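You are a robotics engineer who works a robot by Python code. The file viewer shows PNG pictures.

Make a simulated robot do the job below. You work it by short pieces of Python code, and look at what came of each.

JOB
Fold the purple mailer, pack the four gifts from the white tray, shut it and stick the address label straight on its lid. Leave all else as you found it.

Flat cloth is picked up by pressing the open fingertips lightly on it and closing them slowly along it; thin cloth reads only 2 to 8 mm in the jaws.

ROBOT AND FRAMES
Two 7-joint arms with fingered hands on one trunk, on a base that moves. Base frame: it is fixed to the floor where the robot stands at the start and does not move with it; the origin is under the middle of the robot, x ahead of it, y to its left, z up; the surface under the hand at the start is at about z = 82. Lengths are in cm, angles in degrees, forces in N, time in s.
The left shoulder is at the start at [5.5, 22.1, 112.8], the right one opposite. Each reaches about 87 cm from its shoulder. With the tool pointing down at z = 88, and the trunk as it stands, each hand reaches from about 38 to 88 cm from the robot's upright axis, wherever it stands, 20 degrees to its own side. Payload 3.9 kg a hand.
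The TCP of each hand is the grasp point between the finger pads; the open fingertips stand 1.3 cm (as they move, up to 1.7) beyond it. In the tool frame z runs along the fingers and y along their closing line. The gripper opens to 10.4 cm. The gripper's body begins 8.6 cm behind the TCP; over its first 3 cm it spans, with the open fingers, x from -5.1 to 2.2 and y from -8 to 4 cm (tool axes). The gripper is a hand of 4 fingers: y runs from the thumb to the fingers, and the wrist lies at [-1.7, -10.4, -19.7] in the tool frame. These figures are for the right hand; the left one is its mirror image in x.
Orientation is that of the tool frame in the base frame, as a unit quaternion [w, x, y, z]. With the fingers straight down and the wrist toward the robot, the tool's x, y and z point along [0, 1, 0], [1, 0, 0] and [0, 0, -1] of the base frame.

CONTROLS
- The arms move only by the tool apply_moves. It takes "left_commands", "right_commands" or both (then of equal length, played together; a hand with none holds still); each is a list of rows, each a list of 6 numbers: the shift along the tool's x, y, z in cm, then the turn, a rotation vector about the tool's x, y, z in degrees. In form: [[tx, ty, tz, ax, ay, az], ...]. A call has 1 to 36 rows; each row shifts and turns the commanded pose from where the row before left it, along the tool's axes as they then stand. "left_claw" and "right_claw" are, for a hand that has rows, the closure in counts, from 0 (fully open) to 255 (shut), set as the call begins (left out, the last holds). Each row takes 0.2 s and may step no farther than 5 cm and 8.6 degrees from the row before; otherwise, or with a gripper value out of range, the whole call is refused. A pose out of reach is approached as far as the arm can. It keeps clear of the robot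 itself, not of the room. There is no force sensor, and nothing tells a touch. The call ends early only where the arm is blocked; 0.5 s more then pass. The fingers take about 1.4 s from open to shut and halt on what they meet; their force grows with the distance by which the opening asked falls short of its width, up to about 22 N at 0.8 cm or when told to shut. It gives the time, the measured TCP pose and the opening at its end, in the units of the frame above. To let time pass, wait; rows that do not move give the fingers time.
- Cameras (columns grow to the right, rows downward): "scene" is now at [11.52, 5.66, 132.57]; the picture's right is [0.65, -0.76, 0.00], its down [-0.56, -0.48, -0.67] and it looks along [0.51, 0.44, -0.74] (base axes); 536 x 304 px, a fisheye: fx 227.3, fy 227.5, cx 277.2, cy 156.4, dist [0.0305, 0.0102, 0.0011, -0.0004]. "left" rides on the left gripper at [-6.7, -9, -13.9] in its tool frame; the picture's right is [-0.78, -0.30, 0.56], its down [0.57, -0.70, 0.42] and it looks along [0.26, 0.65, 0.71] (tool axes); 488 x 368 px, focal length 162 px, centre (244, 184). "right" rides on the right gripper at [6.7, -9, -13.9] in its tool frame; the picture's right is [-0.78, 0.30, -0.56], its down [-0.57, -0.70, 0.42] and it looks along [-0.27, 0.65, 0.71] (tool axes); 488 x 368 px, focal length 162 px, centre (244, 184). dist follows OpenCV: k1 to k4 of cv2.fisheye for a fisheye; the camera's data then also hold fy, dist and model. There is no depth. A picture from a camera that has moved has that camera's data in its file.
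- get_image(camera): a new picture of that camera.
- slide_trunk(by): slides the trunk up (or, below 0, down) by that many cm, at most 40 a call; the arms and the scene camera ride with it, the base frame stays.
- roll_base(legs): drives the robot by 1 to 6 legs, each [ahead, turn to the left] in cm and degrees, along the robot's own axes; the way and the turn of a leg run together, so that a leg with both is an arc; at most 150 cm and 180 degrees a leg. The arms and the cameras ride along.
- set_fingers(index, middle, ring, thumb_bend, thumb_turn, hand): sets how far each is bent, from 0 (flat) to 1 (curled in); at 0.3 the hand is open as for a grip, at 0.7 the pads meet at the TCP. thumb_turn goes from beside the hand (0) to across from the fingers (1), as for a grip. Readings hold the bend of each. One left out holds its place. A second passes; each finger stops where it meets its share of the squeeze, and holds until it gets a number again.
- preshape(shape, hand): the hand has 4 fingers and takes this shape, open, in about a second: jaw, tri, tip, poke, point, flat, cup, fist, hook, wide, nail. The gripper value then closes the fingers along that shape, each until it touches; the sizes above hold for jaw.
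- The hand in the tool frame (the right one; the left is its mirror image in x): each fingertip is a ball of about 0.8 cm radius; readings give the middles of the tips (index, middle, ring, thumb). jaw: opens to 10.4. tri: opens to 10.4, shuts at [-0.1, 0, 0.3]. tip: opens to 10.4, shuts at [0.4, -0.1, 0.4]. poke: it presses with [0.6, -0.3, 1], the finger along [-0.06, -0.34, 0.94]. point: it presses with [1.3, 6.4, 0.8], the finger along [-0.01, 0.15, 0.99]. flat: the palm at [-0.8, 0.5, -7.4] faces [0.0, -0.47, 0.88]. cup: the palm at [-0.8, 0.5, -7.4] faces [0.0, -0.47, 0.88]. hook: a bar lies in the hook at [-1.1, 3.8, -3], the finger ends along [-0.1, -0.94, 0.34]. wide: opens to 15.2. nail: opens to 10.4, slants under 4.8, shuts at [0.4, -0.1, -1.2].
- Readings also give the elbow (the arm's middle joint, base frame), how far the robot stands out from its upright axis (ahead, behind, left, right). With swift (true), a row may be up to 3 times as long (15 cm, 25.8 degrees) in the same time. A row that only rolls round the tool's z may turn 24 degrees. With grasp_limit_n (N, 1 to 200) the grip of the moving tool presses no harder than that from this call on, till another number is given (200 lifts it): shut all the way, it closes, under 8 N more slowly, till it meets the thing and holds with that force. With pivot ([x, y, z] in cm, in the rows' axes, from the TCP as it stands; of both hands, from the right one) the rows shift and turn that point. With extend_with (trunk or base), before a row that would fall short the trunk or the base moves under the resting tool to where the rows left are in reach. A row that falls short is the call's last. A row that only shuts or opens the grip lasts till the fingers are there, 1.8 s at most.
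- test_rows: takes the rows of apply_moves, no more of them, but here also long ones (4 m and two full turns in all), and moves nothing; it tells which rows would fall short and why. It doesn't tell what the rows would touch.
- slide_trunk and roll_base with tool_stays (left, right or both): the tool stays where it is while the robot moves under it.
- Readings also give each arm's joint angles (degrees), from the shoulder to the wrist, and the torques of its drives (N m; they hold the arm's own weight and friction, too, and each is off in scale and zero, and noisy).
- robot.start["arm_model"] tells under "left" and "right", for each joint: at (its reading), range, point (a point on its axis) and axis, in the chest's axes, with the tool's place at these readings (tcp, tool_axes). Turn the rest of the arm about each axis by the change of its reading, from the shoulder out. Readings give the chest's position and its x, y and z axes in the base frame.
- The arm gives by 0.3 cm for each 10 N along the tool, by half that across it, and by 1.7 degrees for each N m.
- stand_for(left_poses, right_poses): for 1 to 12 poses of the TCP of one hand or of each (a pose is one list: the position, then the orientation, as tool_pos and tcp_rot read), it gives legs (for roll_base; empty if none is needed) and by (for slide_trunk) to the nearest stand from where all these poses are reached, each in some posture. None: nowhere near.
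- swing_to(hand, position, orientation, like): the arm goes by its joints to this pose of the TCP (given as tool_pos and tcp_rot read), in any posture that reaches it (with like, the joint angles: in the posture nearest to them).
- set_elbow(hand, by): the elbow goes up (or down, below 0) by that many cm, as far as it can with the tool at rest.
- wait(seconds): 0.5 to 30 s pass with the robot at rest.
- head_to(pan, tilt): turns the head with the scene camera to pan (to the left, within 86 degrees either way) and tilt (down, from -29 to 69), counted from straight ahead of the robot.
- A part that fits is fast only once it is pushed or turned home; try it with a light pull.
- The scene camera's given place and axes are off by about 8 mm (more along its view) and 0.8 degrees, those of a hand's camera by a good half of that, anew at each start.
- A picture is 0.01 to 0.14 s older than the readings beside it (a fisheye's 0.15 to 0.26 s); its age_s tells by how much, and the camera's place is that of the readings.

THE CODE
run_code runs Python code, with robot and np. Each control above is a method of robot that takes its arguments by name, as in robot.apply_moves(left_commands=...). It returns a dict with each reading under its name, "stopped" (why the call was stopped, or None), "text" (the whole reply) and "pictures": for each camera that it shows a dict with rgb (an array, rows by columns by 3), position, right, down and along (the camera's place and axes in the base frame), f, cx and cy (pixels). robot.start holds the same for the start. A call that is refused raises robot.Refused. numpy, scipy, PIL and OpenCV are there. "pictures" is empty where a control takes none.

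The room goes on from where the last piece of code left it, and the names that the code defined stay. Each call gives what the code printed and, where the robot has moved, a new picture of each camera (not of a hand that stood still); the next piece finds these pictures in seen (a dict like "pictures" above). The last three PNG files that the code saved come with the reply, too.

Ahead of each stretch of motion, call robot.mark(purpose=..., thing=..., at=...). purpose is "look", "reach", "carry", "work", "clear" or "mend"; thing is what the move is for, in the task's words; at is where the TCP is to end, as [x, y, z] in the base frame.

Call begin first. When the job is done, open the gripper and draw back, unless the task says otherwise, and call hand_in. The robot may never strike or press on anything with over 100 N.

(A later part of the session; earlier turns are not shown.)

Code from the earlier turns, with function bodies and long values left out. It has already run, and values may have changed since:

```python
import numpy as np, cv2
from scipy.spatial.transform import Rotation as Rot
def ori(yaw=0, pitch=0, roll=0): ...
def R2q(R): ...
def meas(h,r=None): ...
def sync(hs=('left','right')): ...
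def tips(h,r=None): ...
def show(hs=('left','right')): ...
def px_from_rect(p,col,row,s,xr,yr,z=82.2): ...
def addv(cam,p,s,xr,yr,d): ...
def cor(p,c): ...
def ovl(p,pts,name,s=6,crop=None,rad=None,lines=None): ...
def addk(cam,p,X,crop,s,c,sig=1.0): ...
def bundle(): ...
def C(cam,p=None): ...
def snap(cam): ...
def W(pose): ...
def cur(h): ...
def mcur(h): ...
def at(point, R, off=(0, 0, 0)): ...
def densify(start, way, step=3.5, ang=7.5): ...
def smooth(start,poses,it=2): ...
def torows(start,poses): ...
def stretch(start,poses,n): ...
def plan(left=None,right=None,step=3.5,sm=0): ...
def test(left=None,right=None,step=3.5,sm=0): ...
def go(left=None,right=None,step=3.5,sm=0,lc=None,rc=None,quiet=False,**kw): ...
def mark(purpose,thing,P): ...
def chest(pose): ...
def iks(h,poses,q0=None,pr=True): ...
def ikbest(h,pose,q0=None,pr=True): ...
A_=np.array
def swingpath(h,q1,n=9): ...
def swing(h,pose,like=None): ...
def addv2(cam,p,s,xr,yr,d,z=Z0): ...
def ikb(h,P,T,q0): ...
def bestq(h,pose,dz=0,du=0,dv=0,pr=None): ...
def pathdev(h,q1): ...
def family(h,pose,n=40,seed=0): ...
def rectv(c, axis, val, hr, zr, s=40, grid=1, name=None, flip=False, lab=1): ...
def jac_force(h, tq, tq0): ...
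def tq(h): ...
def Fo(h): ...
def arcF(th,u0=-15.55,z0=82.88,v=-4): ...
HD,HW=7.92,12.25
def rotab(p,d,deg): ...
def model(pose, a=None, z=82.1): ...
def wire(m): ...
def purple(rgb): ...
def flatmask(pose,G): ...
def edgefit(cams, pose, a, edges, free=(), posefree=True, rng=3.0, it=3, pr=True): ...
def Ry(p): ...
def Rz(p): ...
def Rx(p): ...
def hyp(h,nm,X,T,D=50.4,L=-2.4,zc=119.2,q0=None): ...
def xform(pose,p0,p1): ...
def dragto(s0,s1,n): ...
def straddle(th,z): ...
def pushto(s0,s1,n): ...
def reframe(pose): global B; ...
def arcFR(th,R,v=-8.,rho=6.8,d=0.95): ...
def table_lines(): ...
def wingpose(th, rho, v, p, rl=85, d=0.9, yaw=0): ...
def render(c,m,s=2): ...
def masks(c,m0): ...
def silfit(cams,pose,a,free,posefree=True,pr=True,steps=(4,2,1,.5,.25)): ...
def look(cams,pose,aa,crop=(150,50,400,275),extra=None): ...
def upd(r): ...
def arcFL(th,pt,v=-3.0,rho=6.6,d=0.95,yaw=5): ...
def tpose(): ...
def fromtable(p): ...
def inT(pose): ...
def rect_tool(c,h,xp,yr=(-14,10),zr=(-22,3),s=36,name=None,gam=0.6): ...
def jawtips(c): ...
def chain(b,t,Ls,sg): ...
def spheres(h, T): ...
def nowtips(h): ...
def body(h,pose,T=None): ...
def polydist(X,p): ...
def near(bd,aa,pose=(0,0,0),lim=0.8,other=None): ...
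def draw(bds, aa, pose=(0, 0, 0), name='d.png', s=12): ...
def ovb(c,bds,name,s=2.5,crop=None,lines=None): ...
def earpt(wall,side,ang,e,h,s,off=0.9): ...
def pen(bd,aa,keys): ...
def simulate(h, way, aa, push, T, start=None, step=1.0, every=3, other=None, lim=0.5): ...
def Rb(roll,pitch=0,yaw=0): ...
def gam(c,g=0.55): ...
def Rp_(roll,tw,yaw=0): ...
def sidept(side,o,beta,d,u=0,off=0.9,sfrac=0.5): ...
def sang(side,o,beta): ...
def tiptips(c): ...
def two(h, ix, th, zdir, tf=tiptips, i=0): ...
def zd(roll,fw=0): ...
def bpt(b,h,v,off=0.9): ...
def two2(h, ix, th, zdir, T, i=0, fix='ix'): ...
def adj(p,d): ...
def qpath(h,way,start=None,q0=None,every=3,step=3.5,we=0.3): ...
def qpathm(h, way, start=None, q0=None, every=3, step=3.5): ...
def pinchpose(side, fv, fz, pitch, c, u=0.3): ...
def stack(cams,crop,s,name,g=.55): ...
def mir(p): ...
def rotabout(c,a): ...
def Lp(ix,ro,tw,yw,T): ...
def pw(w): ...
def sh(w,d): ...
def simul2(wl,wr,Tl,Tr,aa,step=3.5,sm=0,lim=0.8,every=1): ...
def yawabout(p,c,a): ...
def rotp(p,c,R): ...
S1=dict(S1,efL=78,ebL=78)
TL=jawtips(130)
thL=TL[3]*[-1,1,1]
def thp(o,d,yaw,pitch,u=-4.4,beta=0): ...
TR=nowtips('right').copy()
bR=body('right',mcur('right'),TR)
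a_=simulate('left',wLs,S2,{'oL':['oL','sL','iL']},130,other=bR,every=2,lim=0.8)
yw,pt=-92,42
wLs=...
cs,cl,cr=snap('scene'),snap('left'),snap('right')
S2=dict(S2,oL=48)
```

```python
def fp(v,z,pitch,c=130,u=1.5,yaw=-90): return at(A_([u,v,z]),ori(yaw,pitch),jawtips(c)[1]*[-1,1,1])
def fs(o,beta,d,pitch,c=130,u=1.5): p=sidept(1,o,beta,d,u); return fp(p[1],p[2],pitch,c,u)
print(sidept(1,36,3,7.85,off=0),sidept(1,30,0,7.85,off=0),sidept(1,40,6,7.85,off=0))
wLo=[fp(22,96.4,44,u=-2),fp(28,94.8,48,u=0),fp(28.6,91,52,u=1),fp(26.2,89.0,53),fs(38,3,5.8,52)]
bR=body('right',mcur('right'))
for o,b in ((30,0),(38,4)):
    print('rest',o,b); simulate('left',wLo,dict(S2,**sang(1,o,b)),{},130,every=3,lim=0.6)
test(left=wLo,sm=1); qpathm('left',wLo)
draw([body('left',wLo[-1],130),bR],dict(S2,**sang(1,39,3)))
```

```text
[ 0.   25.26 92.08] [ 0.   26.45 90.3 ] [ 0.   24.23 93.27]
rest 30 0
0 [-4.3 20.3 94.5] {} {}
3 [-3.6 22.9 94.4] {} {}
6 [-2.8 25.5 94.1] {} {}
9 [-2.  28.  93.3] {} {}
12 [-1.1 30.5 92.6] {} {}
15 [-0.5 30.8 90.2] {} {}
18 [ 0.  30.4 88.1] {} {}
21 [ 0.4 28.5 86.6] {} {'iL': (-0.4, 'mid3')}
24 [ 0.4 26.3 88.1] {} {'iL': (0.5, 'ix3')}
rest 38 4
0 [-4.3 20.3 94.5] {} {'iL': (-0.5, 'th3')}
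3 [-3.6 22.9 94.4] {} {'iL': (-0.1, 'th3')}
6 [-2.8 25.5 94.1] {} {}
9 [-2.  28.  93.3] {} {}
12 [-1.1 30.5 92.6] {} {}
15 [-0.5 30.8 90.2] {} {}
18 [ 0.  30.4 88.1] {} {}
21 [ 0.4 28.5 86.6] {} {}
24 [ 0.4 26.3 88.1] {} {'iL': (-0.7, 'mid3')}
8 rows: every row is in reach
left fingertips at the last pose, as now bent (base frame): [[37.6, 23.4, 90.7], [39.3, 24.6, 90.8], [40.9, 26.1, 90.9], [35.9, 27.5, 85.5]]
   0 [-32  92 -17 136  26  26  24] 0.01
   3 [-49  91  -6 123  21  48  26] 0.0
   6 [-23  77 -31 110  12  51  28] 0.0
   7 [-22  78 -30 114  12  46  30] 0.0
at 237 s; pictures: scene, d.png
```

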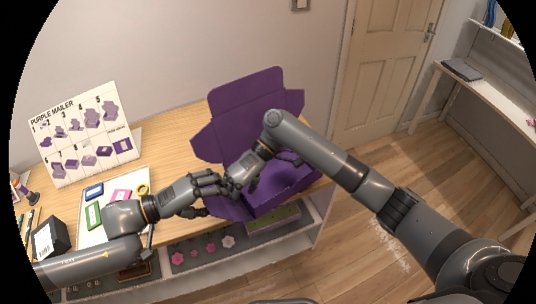

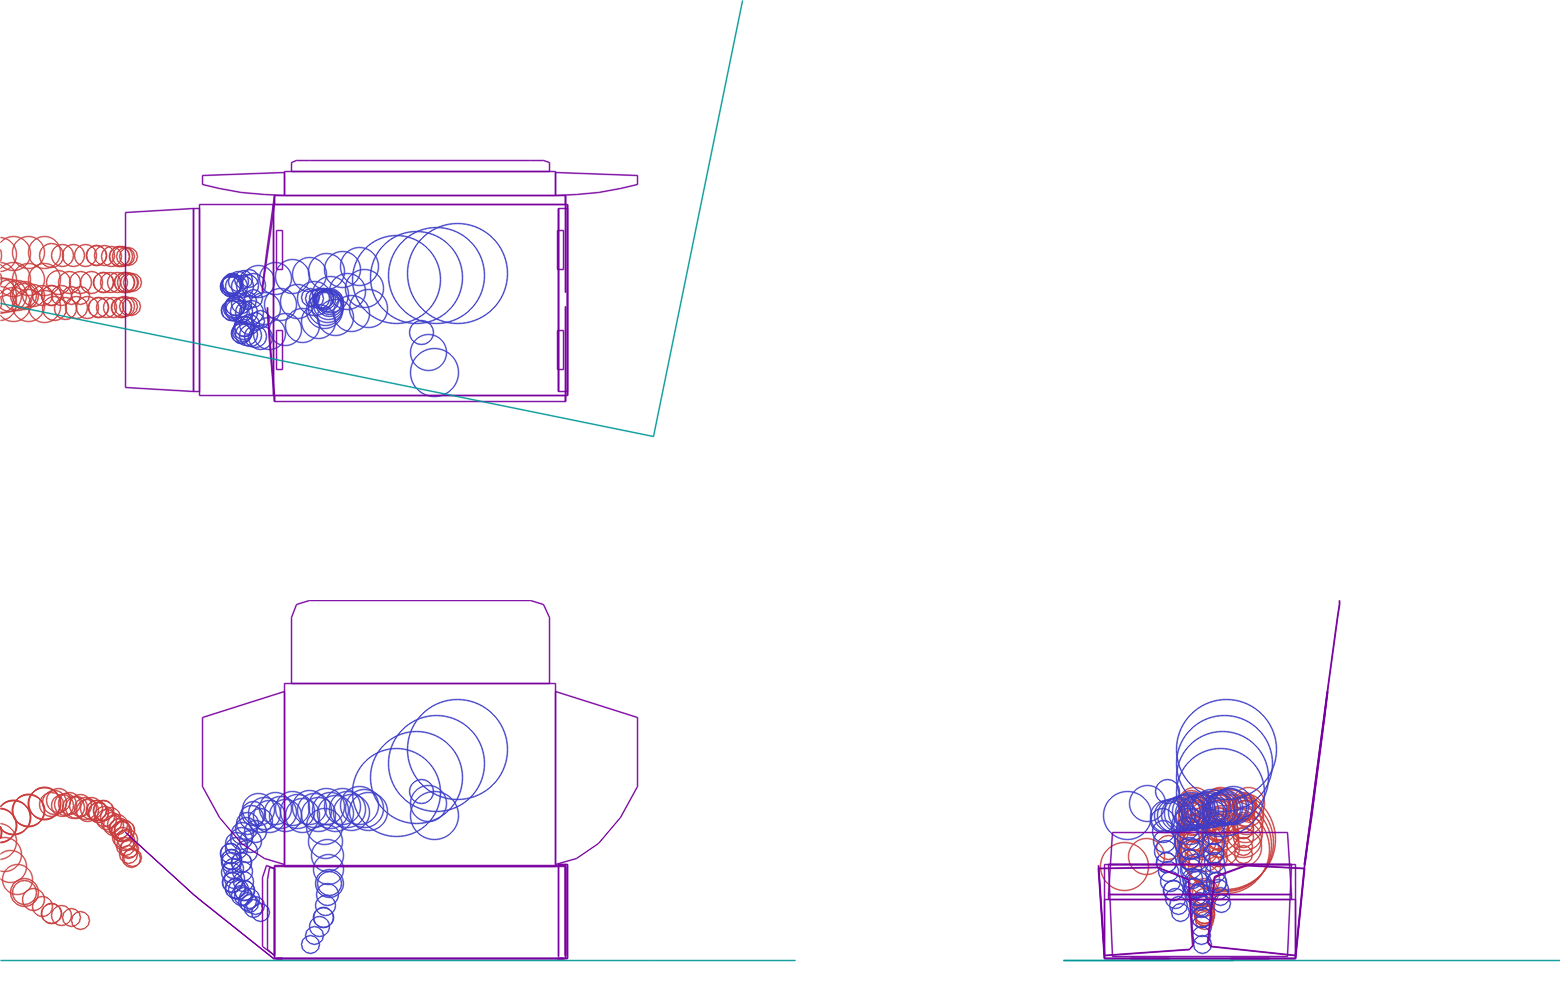

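```python
def thp(o,d,yaw,pitch,u=-4.4,beta=0,c=130): return at(sidept(1,o,beta,d,u),ori(yaw,pitch),jawtips(c)[3]*[-1,1,1])
wLb=[thp(41,5.0,-92,48,c=70)]
c0=cur('right')
wR1=[c0,adj(c0,A_([0,0.5,2.6])),adj(c0,A_([0,0.4,4.6])),adj(c0,A_([0,-1.2,6.0]))]
hP=(A_([-0.8,-3.0,83.6]),ori(90,6))
wR2=[(A_([-0.9,3.5,90.5]),ori(95,16)),(A_([-0.8,-2.6,87]),ori(90,7)),hP]
bL=body('left',wLb[-1],70); S3=dict(S2,**sang(1,39,4))
simulate('right',wR1,S3,{},None,other=bL,every=1,lim=0.6)
simulate('right',wR2,S3,{},lambda s:255-165*min(1,s*2),start=wR1[-1],other=bL,every=3,lim=0.6)
qpathm('right',wR1+wR2)
bRp=body('right',hP,90)
wLp=[thp(50,5.0,-92,47,-3.5,8,70),thp(65,5.0,-93,45,-2.5,10,70),thp(80,5.0,-94,42,-1.5,12,70),thp(90,5.0,-95,40,-1,20,70),thp(90,5.0,-95,38,-1,45,70),thp(90,5.0,-95,36,-1,65,70)]
for p,(o,b) in zip(wLp,((50,8),(65,10),(80,12),(90,20),(90,45),(90,65))): print(o,b,p[0].round(1),near(body('left',p,70),dict(S2,**sang(1,o,b)),other=bRp,lim=1.5))
qpathm('left',wLb+wLp)
draw([body('left',wLp[-1],70),bRp],dict(S2,**sang(1,90,65)))
```

```text
0 [-1.1 14.  84.6] {} {'base': (-0.9, 'th3'), 'efL': (-0.4, 'ix3'), 'ebL': (0.2, 'mid3'), 'oL': (0.6, 'mid3'), 'table': (-0.7, 'th3')}
1 [-1.1 14.1 85.5] {} {'base': (-0.0, 'th3'), 'efL': (-0.2, 'ix3'), 'ebL': (0.3, 'ring3'), 'table': (0.2, 'th3')}
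2 [-1.1 14.3 86.4] {} {'efL': (-0.1, 'ix3'), 'ebL': (0.5, 'ring3'), 'hand': (2.1, 'mid1', 'ring3')}
3 [-1.1 14.5 87.2] {} {'efL': (0.1, 'ix3'), 'hand': (1.4, 'mid1', 'ring3')}
4 [-1.1 14.4 87.9] {} {'efL': (0.1, 'ix3'), 'ebL': (0.6, 'ring3'), 'hand': (1.1, 'mid1', 'ring3')}
5 [-1.1 14.4 88.6] {} {'efL': (0.0, 'ix3'), 'hand': (0.9, 'mid1', 'ring3')}
6 [-1.1 14.4 89.2] {} {'efL': (0.1, 'ix3'), 'hand': (0.7, 'mid1', 'ring3')}
7 [-1.1 13.8 89.7] {} {'efL': (0.1, 'ix3'), 'hand': (0.9, 'mid1', 'ring3')}
8 [-1.1 13.3 90.2] {} {'efL': (0.5, 'ix3'), 'hand': (1.2, 'mid1', 'ring3')}
9 [-1.1 12.8 90.6] {} {'hand': (1.5, 'mid1', 'ring3')}
0 [-1.1 11.8 90.6] {} {'efL': (0.5, 'ix3')}
3 [-1.   9.1 90.6] {} {}
6 [-1.   6.3 90.5] {} {}
9 [-0.9  3.5 90.5] {} {}
12 [-0.9  1.2 89.2] {} {}
15 [-0.8 -1.1 87.9] {} {}
18 [-0.8 -2.7 86.2] {} {}
21 [-0.8 -3.  83.6] {} {'base': (-0.0, 'th3'), 'table': (0.2, 'th3')}
   0 [ 43  16 -41  78 102 -86 -87] 0.0
   3 [ 45  19 -38  85 105 -88 -80] 0.0
   6 [ 49  26 -37  82 103 -92 -73] 0.0
   9 [ 48  30 -40  81  96 -90 -75] 0.0
   10 [ 47  29 -42  77  94 -88 -78] 0.0
50 8 [-3.6 18.1 95.9] {'iL': (-0.0, 'th3')}
65 10 [-2.7 14.8 97.8] {'iL': (-0.0, 'th3')}
80 12 [-1.7 11.1 98.8] {'iL': (-0.0, 'th3')}
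90 20 [-1.3  7.9 98.7] {'iL': (-0.0, 'th3')}
90 45 [-1.3  5.6 97.7] {'iL': (-0.0, 'th3')}
90 65 [-1.3  4.1 96.3] {'iL': (-0.0, 'th3')}
   0 [-21  86 -29 134  24  28  22] 0.0
   3 [ -2  86 -36 136  24  17  32] 0.0
   6 [ 30  80 -59 130  22   7  42] 0.01
   8 [ 40  73 -68 125  22   0  42] 0.0
at 237 s; pictures: d.png
```

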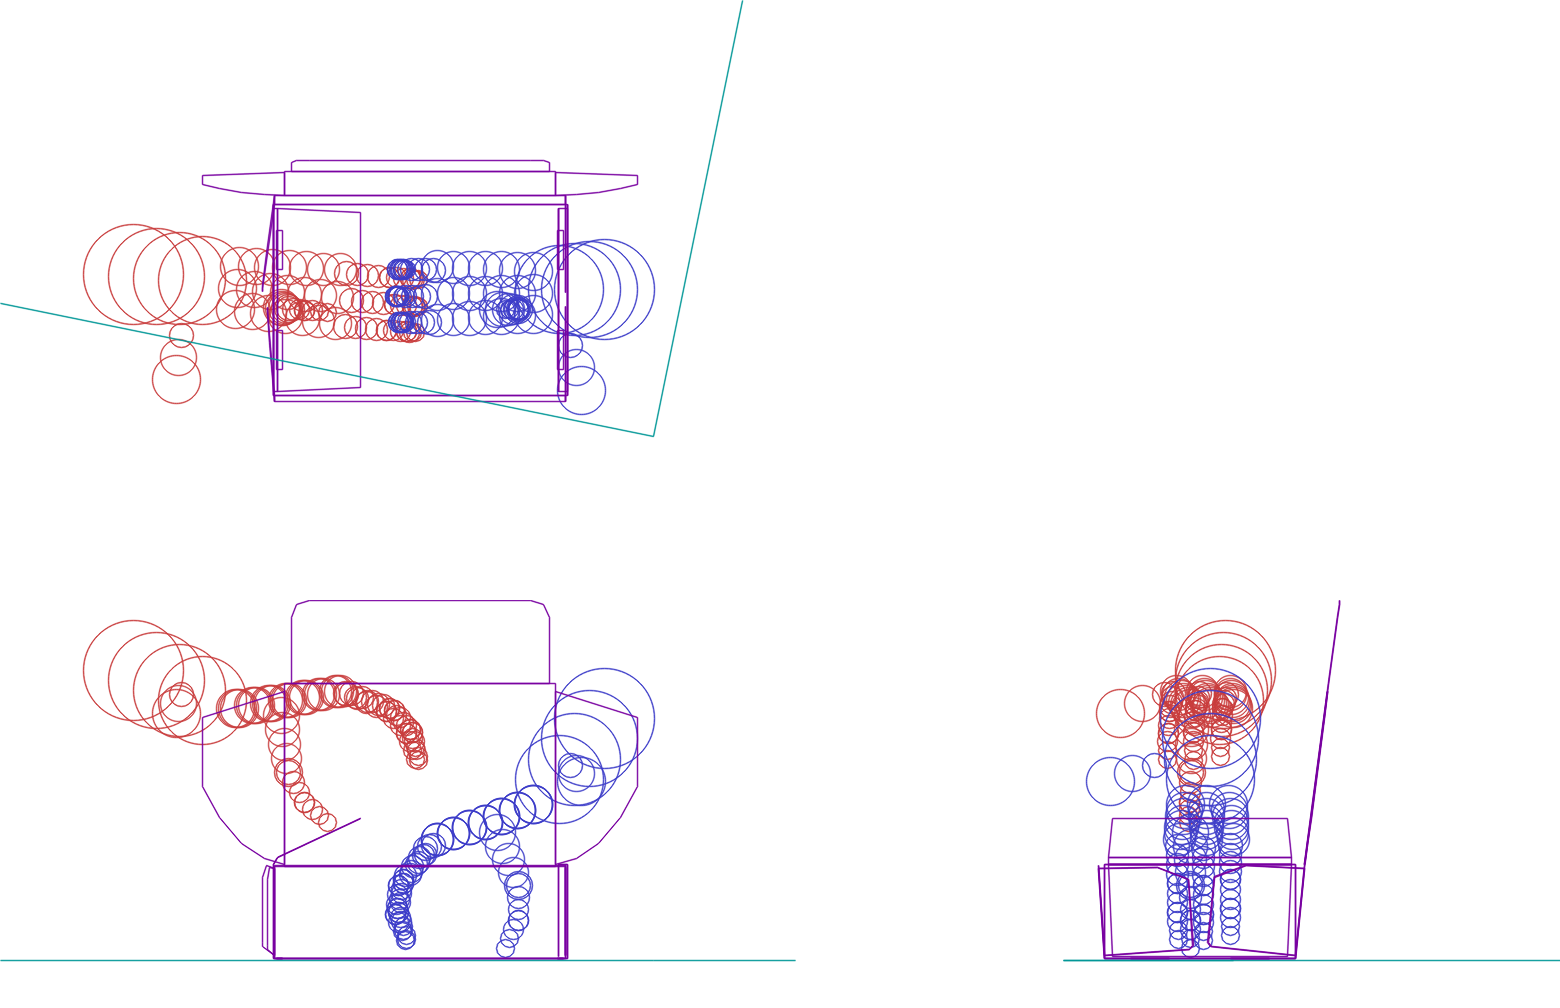

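```python
wLb=[thp(41,5.0,-92,50,c=50)]
bL=body('left',wLb[-1],50)
print([near(body('right',p),S3,other=bL,lim=0.6).get('hand') for p in wR1], near(bL,dict(S2,**sang(1,41,0))))
mark('clear','purple mailer left ears',wR1[-1][0])
go(left=wLb,step=1.0,lc=50)
go(right=wR1[1:],step=1.3,sm=1)
cs,cl,cr=snap('scene'),snap('left'),snap('right')
look([cs,gam(cl),gam(cr)],[0,0,0],S3,crop=(170,50,350,260))
```

```text
[None, (1.7, 'mid1', 'ring3'), (0.8, 'mid1', 'ring3'), (1.6, 'mid1', 'ring3')] {'iL': (0.0, 'th3')}
left tcp(B) [-4.55 19.98 94.43] err [-0.04  0.02  0.2 ] 0.4 w 8.5 q [-21  86 -28 134  24  29  22] bend [0.38, 0.38, 0.38, 0.37, 0.98]
   tips(B) [[-5.88, 16.51, 97.9], [-3.68, 16.34, 98.0], [-1.32, 16.55, 98.03], [-4.35, 23.61, 89.92]]
t 238.4 chest [-0.85, 0.97, 119.27]
right tcp(B) [-1.22 12.82 90.82] err [-0.11  0.05  0.17] 0.3 w 3.74 q [ 45  20 -38  86 105 -88 -79] bend [0.76, 0.75, 0.74, 0.4, 0.97]
   tips(B) [[-1.76, 12.05, 91.09], [-0.09, 12.61, 91.4], [1.63, 12.93, 91.8], [0.02, 7.84, 88.28]]
t 240.4 chest [-0.66, 1.11, 119.18]
at 240 s; pictures: scene, right, left, a.png, b.png, c.png
```

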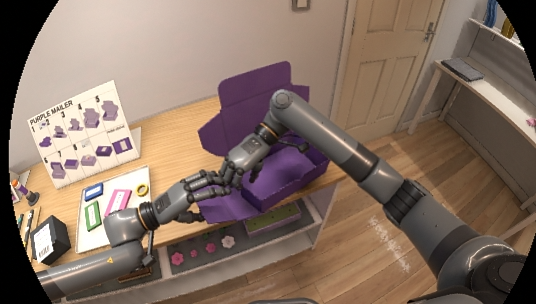

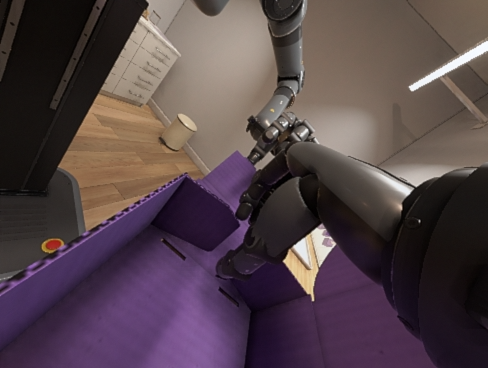

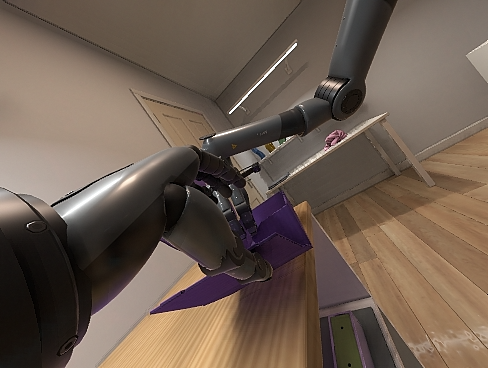

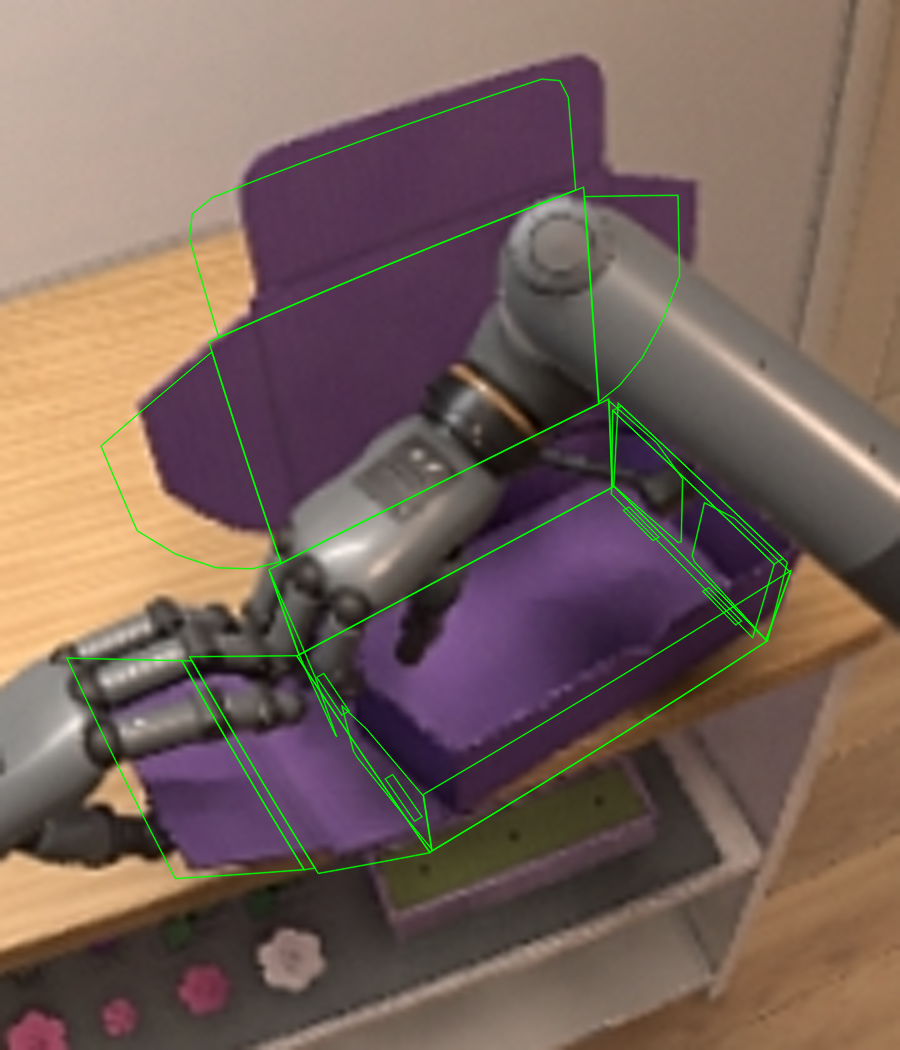

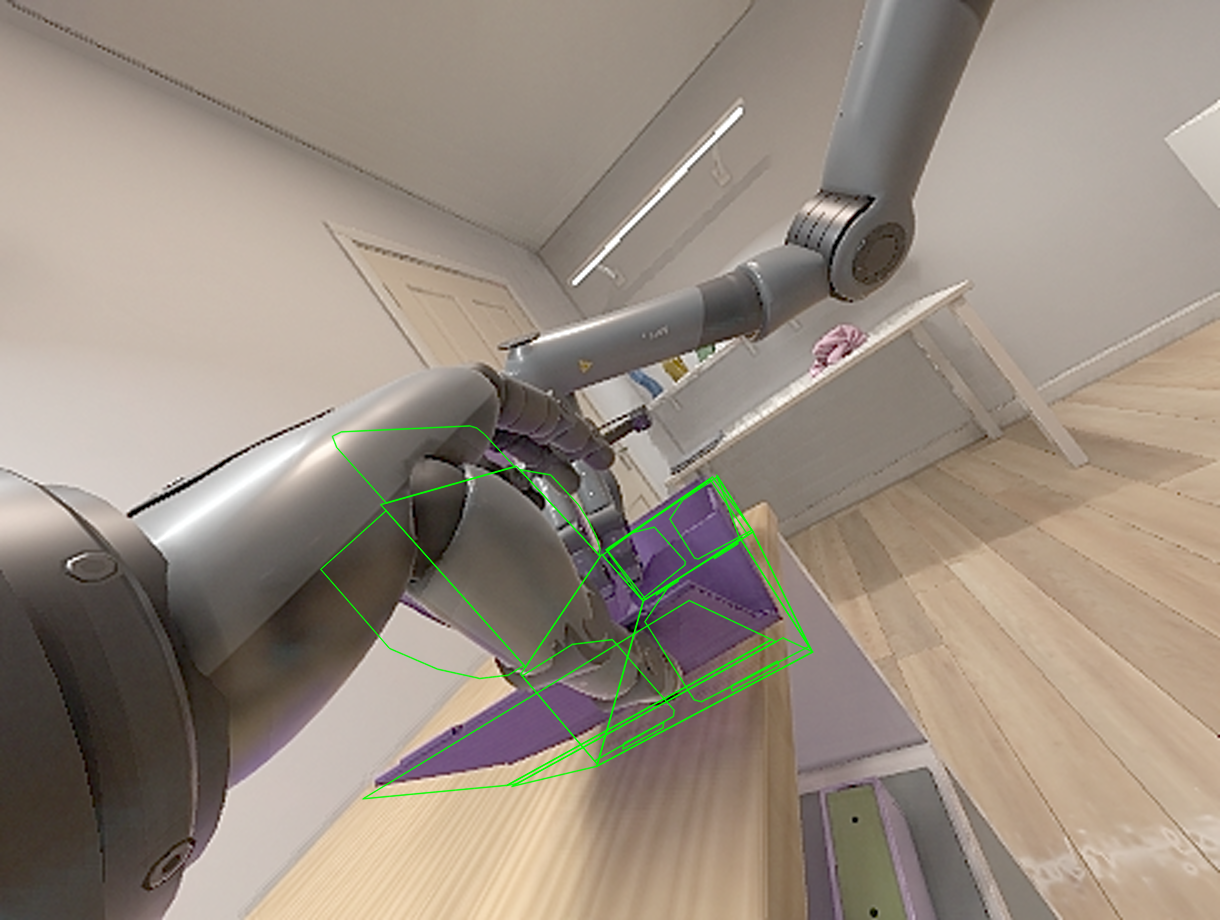

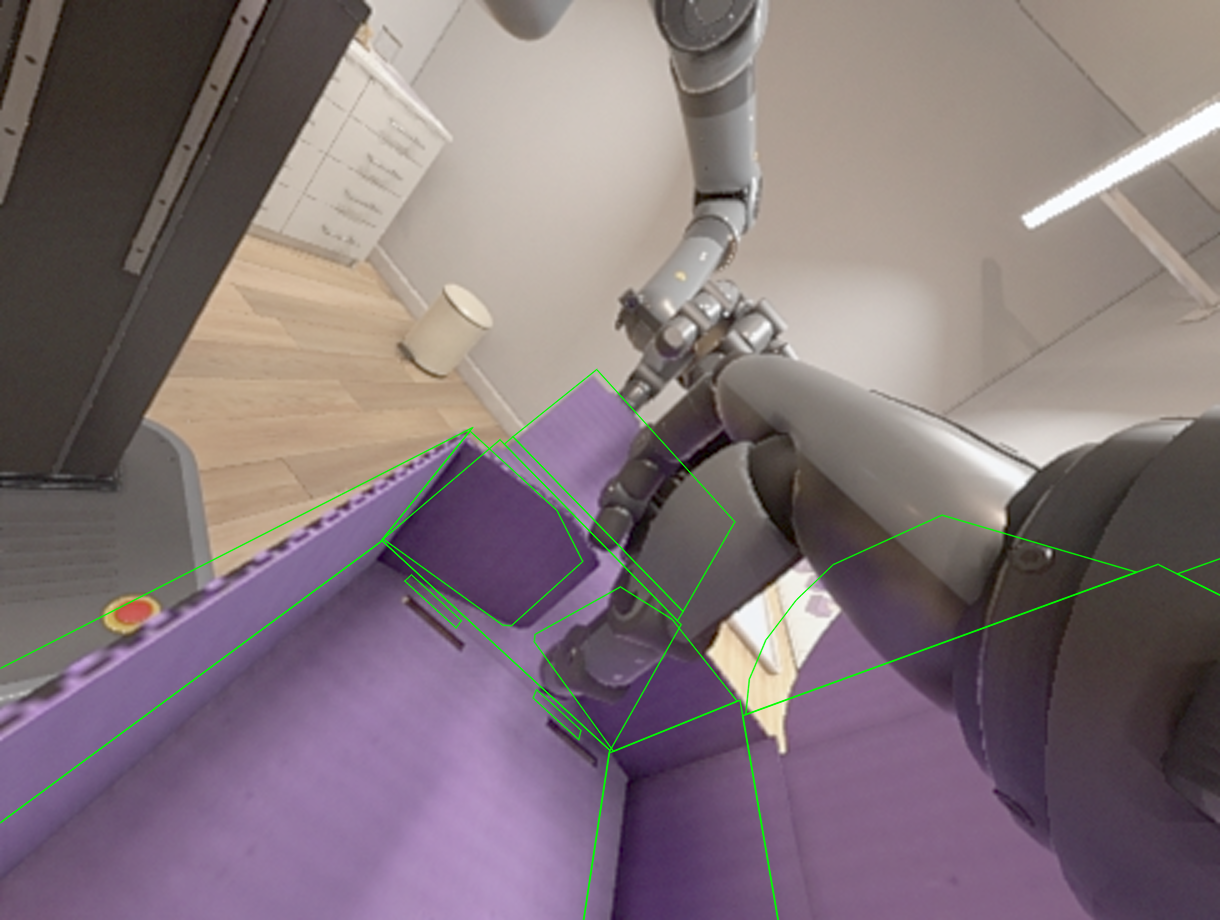

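```python
def model6(x,aa):
    m=model((0,0,0),aa); c=A_([0,-HW,82.1]); R=Rz(x[2])@Rot.from_euler('xy',[x[3],x[4]],degrees=True).as_matrix()
    return {k:(p-c)@R.T+Rz(x[2])@A_([0,-HW,0])+[x[0],x[1],82.1] for k,p in m.items()}
def silfit6(cams,x0,a,free,steps=(4,2,1,.5,.25),fixed=()):
    x=np.r_[x0,[a.get(k,0.) for k in free]].astype(float)
    def md(x):
        aa=dict(a); aa.update(zip(free,x[5:])); return model6(x[:5],aa)
    MS=[masks(c,md(x)) for c in cams]
    def cost(x):
        m=md(x); t=0
        for c,(fg,bg) in zip(cams,MS):
            r=render(c,m); w=3 if c.get('model') else 1; t+=w*((1-r)[fg].sum()+r[bg].sum())
        return t
    sc=np.r_[[.25,.25,.6,.6,.6],[2.]*len(free)]; best=cost(x); I=np.eye(len(x))
    dirs=[I[i] for i in range(len(x)) if i not in fixed]
    if 3 not in fixed: dirs+=[I[3]+I[1],I[3]+0.5*I[1]]+([I[3]-0.5*I[5+free.index('oL')]] if 'oL' in free else [])
    for st in steps:
        for rep in range(12):
            imp=False
            for d in dirs:
                for sg in(1,-1):
                    while True:
                        y=x+sg*st*sc*d; cy=cost(y)
                        if cy<best-0.3: x,best,imp=y,cy,True
                        else: break
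            if not imp: break
    aa=dict(a); aa.update(zip(free,x[5:].round(1))); print('pose',x[:5].round(2),{k:float(aa[k]) for k in free},round(best)); return x[:5],aa
def look6(cams,x,aa,crop=(170,30,360,260)):
    for c,n in zip(cams,'abc'):
        L=wire(model6(x,aa)); ovl(c,[],n+'.png',5,crop,lines=L) if c.get('model') else ovl(gam(c),[],n+'.png',2.5,lines=L)
cs,cl,cr=snap('scene'),snap('left'),snap('right')
x6,a6=silfit6([cs,cr,cl],[1,-0.5,0,5,0],dict(S3,oL=28,efL=75,ebL=75),['oL','iL','efL'],fixed=(4,))
look6([cs,cl,cr],x6,a6)
```

```text
pose [ 0.69 -1.88  1.8   3.2   0.  ] {'oL': 27.2, 'iL': 8.0, 'efL': 72.5} 5199
at 240 s; pictures: a.png, b.png, c.png
```

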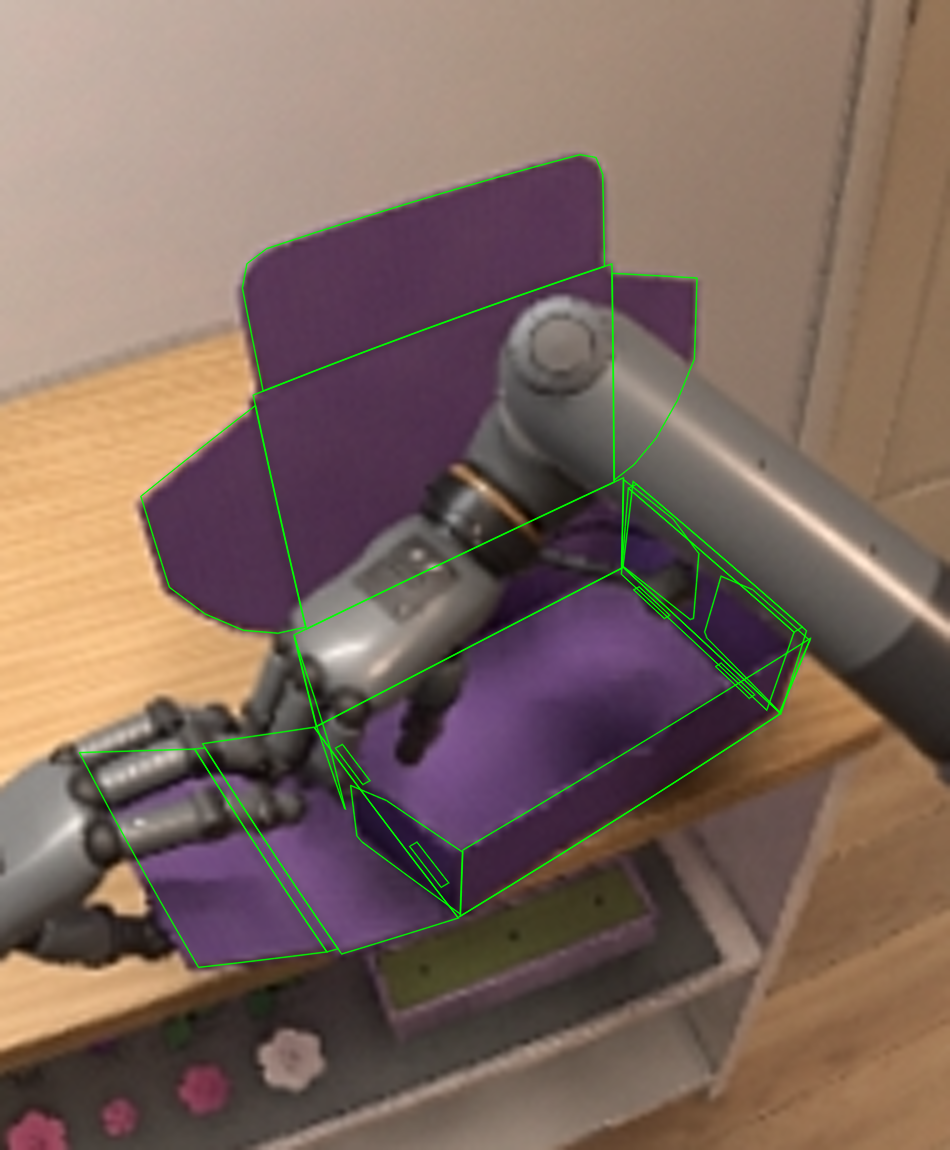

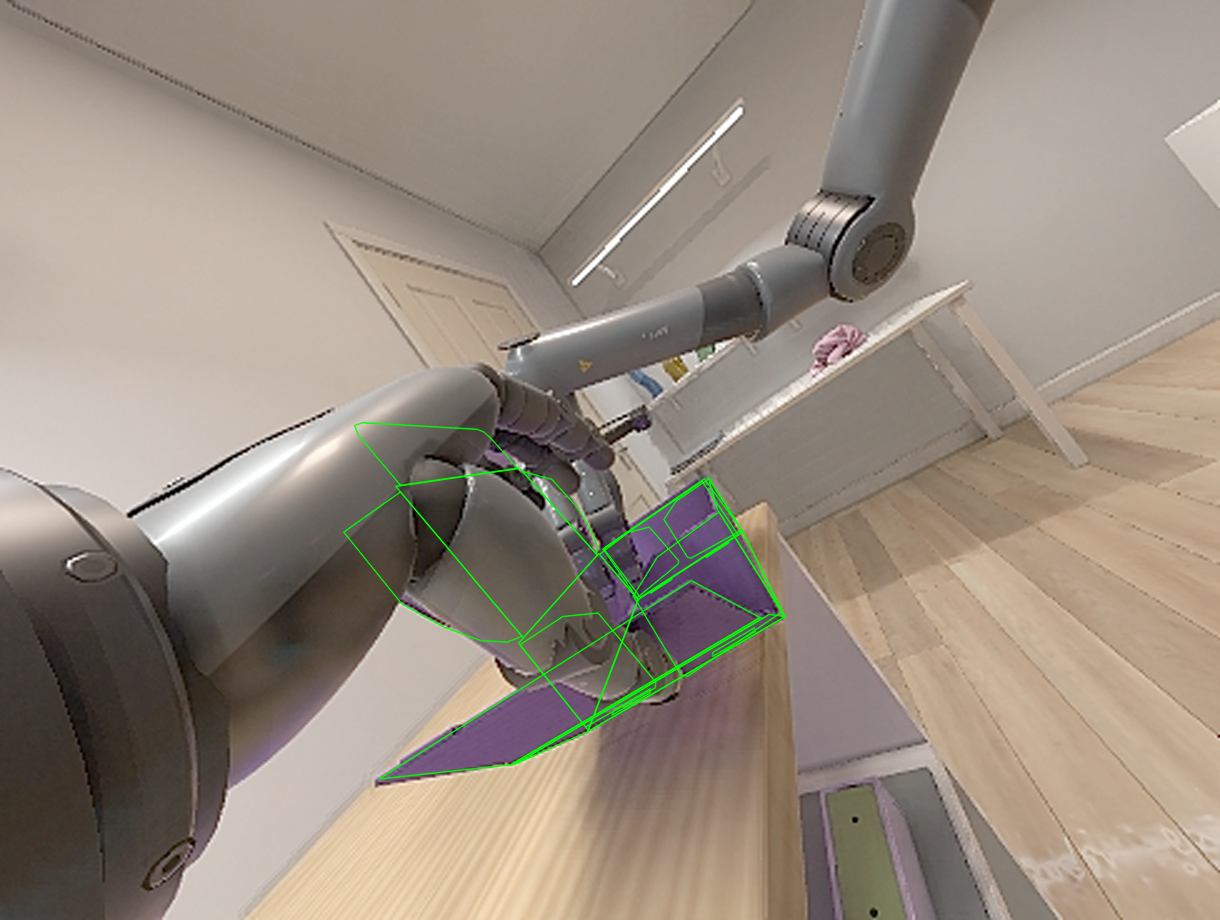

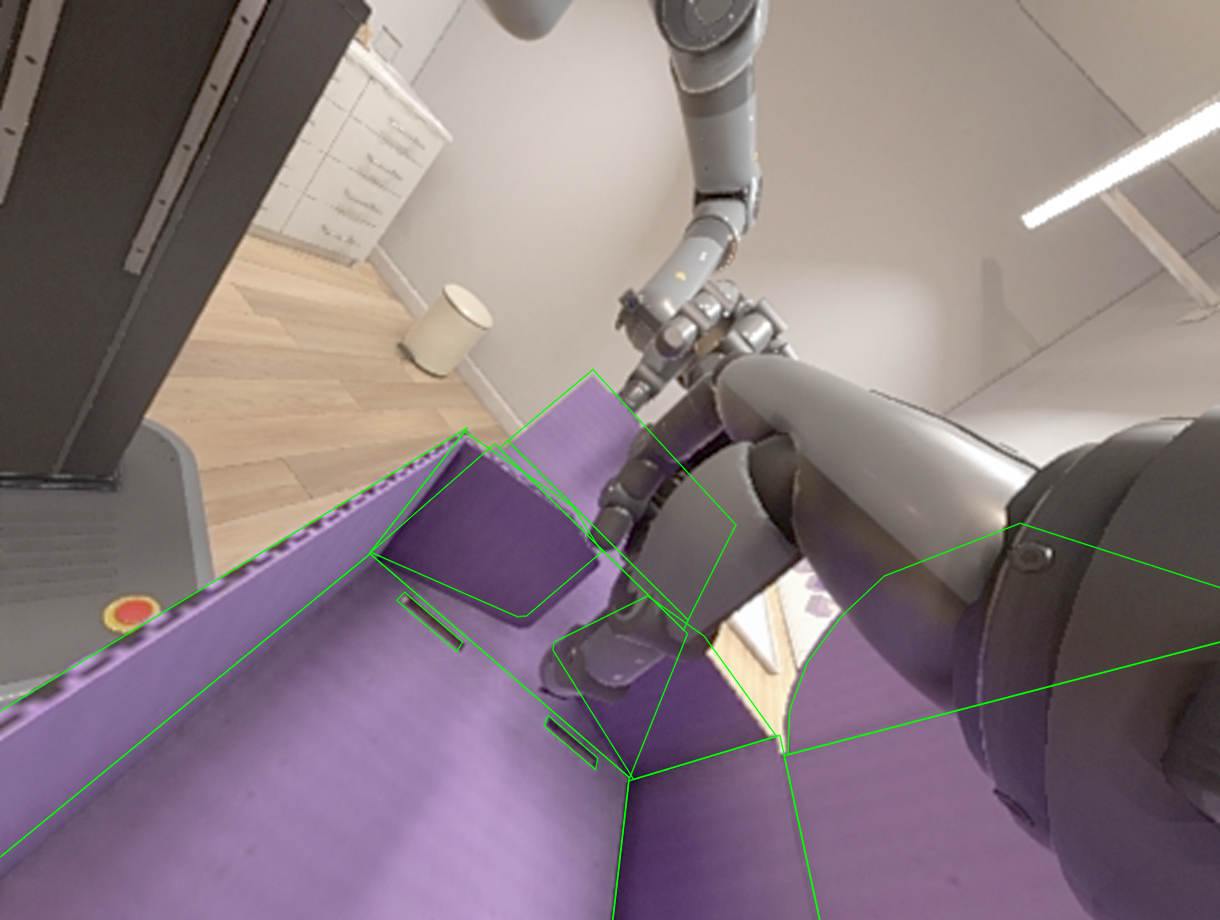

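```python
reframe(x6[:3]); print(tpose()); show()
hP=(A_([-0.8,-3.0,83.6]),ori(88,6)); hP1=adj(hP,A_([0,0,-1.5]))
wR2=[(A_([-0.9,10,92.5]),ori(97,22)),(A_([-0.9,2.5,91]),ori(92,14)),(A_([-0.8,-2.6,87.5]),ori(88,7)),(hP[0]+[0,0,0.8],hP[1],2.0),hP1+(0.8,)]
S3=dict(a6,oL=33)
simulate('right',wR2[:-1],S3,{},lambda s:255-165*min(1,s*2),other=body('left',mcur('left')),every=3,lim=1.2)
test(right=wR2,sm=1)
```

```text
[ -9.91 -11.37  13.3 ]
left tcp(B) [-4.46 21.84 94.24] err [ 0.05 -0.15  0.01] 0.6 w 8.3 q [-21  86 -28 134  24  29  22] bend [0.38, 0.38, 0.38, 0.38, 0.98]
   tips(B) [[-5.89, 18.4, 97.7], [-3.69, 18.15, 97.79], [-1.32, 18.29, 97.81], [-4.19, 24.91, 90.13]]
right tcp(B) [-1.45 14.74 90.82] err [-0.11  0.05  0.17] 0.3 w 3.74 q [ 45  20 -38  86 105 -88 -79] bend [0.76, 0.75, 0.74, 0.4, 0.97]
   tips(B) [[-2.01, 13.99, 91.09], [-0.32, 14.51, 91.4], [1.4, 14.77, 91.8], [-0.36, 9.73, 88.28]]
t 240.4 chest [-0.66, 1.11, 119.18]
0 [-1.3 13.9 91. ] {} {'efL': (0.9, 'th3'), 'hand': (1.8, 'mid1', 'ring3')}
3 [-1.  11.6 91.9] {} {}
6 [-0.9  9.1 92.3] {} {}
9 [-0.9  6.2 91.8] {} {}
12 [-0.9  3.4 91.2] {} {}
15 [-0.9  1.  90. ] {} {}
18 [-0.8 -1.1 88.5] {} {}
21 [-0.8 -2.8 85.9] {} {}
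22 [-0.8 -3.  84.4] {} {'base': (0.8, 'th3'), 'table': (1.0, 'th3')}
12 rows: every row is in reach
right fingertips at the last pose, as now bent (base frame): [[54.8, -0.3, 82.8], [56.0, 1.0, 82.8], [57.4, 2.1, 83.0], [58.2, -4.1, 81.6]]
at 240 s; pictures: scene
```

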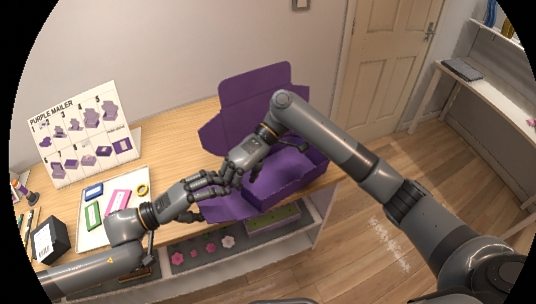

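```python
hP=(A_([-0.8,-3.0,83.5]),ori(88,2.5)); hP1=adj(hP,A_([0,0,-1.45]))
wR2=[(A_([-0.9,10,92.5]),ori(97,21)),(A_([-0.9,2.5,91]),ori(92,11)),(A_([-0.8,-2.6,87.5]),ori(88,4)),(hP[0]+[0,0,1.0],hP[1],2.0),hP1+(0.8,)]
test(right=wR2,sm=1)
mark('reach','purple mailer base',hP[0])
go(right=wR2,sm=1,rc=90); show(('left',))
cs,cl,cr=snap('scene'),snap('left'),snap('right')
x6,a6=silfit6([cs,cr,cl],[0,0,0,0,0],dict(S3),['oL','iL','efL'],fixed=(3,4))
look6([cs,cl,cr],x6,a6)
```

```text
13 rows: every row is in reach
right fingertips at the last pose, as now bent (base frame): [[54.8, -0.2, 82.8], [56.0, 1.0, 82.7], [57.4, 2.1, 82.9], [58.2, -4.1, 81.9]]
right tcp(B) [-0.6  -2.78 83.49] err [0.2  0.22 1.44] 1.8 w 6.84 q [ 50  29 -44  76  91 -88 -78] bend [0.44, 0.44, 0.44, 0.44, 0.99]
   tips(B) [[-1.53, 1.37, 83.18], [0.68, 1.24, 83.13], [2.88, 1.2, 83.49], [-0.86, -7.19, 83.08]]
t 243.5 chest [-1.05, 1.13, 119.1]
left tcp(B) [-4.63 22.1  94.38] err [-0.13  0.11  0.15] 0.4 w 8.41 q [-22  86 -28 134  24  29  22] bend [0.38, 0.38, 0.38, 0.37, 0.98]
   tips(B) [[-6.07, 18.67, 97.85], [-3.87, 18.43, 97.95], [-1.51, 18.57, 97.98], [-4.36, 25.15, 90.25]]
t 243.5 chest [-1.05, 1.13, 119.1]
pose [ 0.   -0.06  0.15  0.    0.  ] {'oL': 33.0, 'iL': 8.0, 'efL': 80.5} 3653
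at 243 s; pictures: scene, right, left, a.png, b.png, c.png
```

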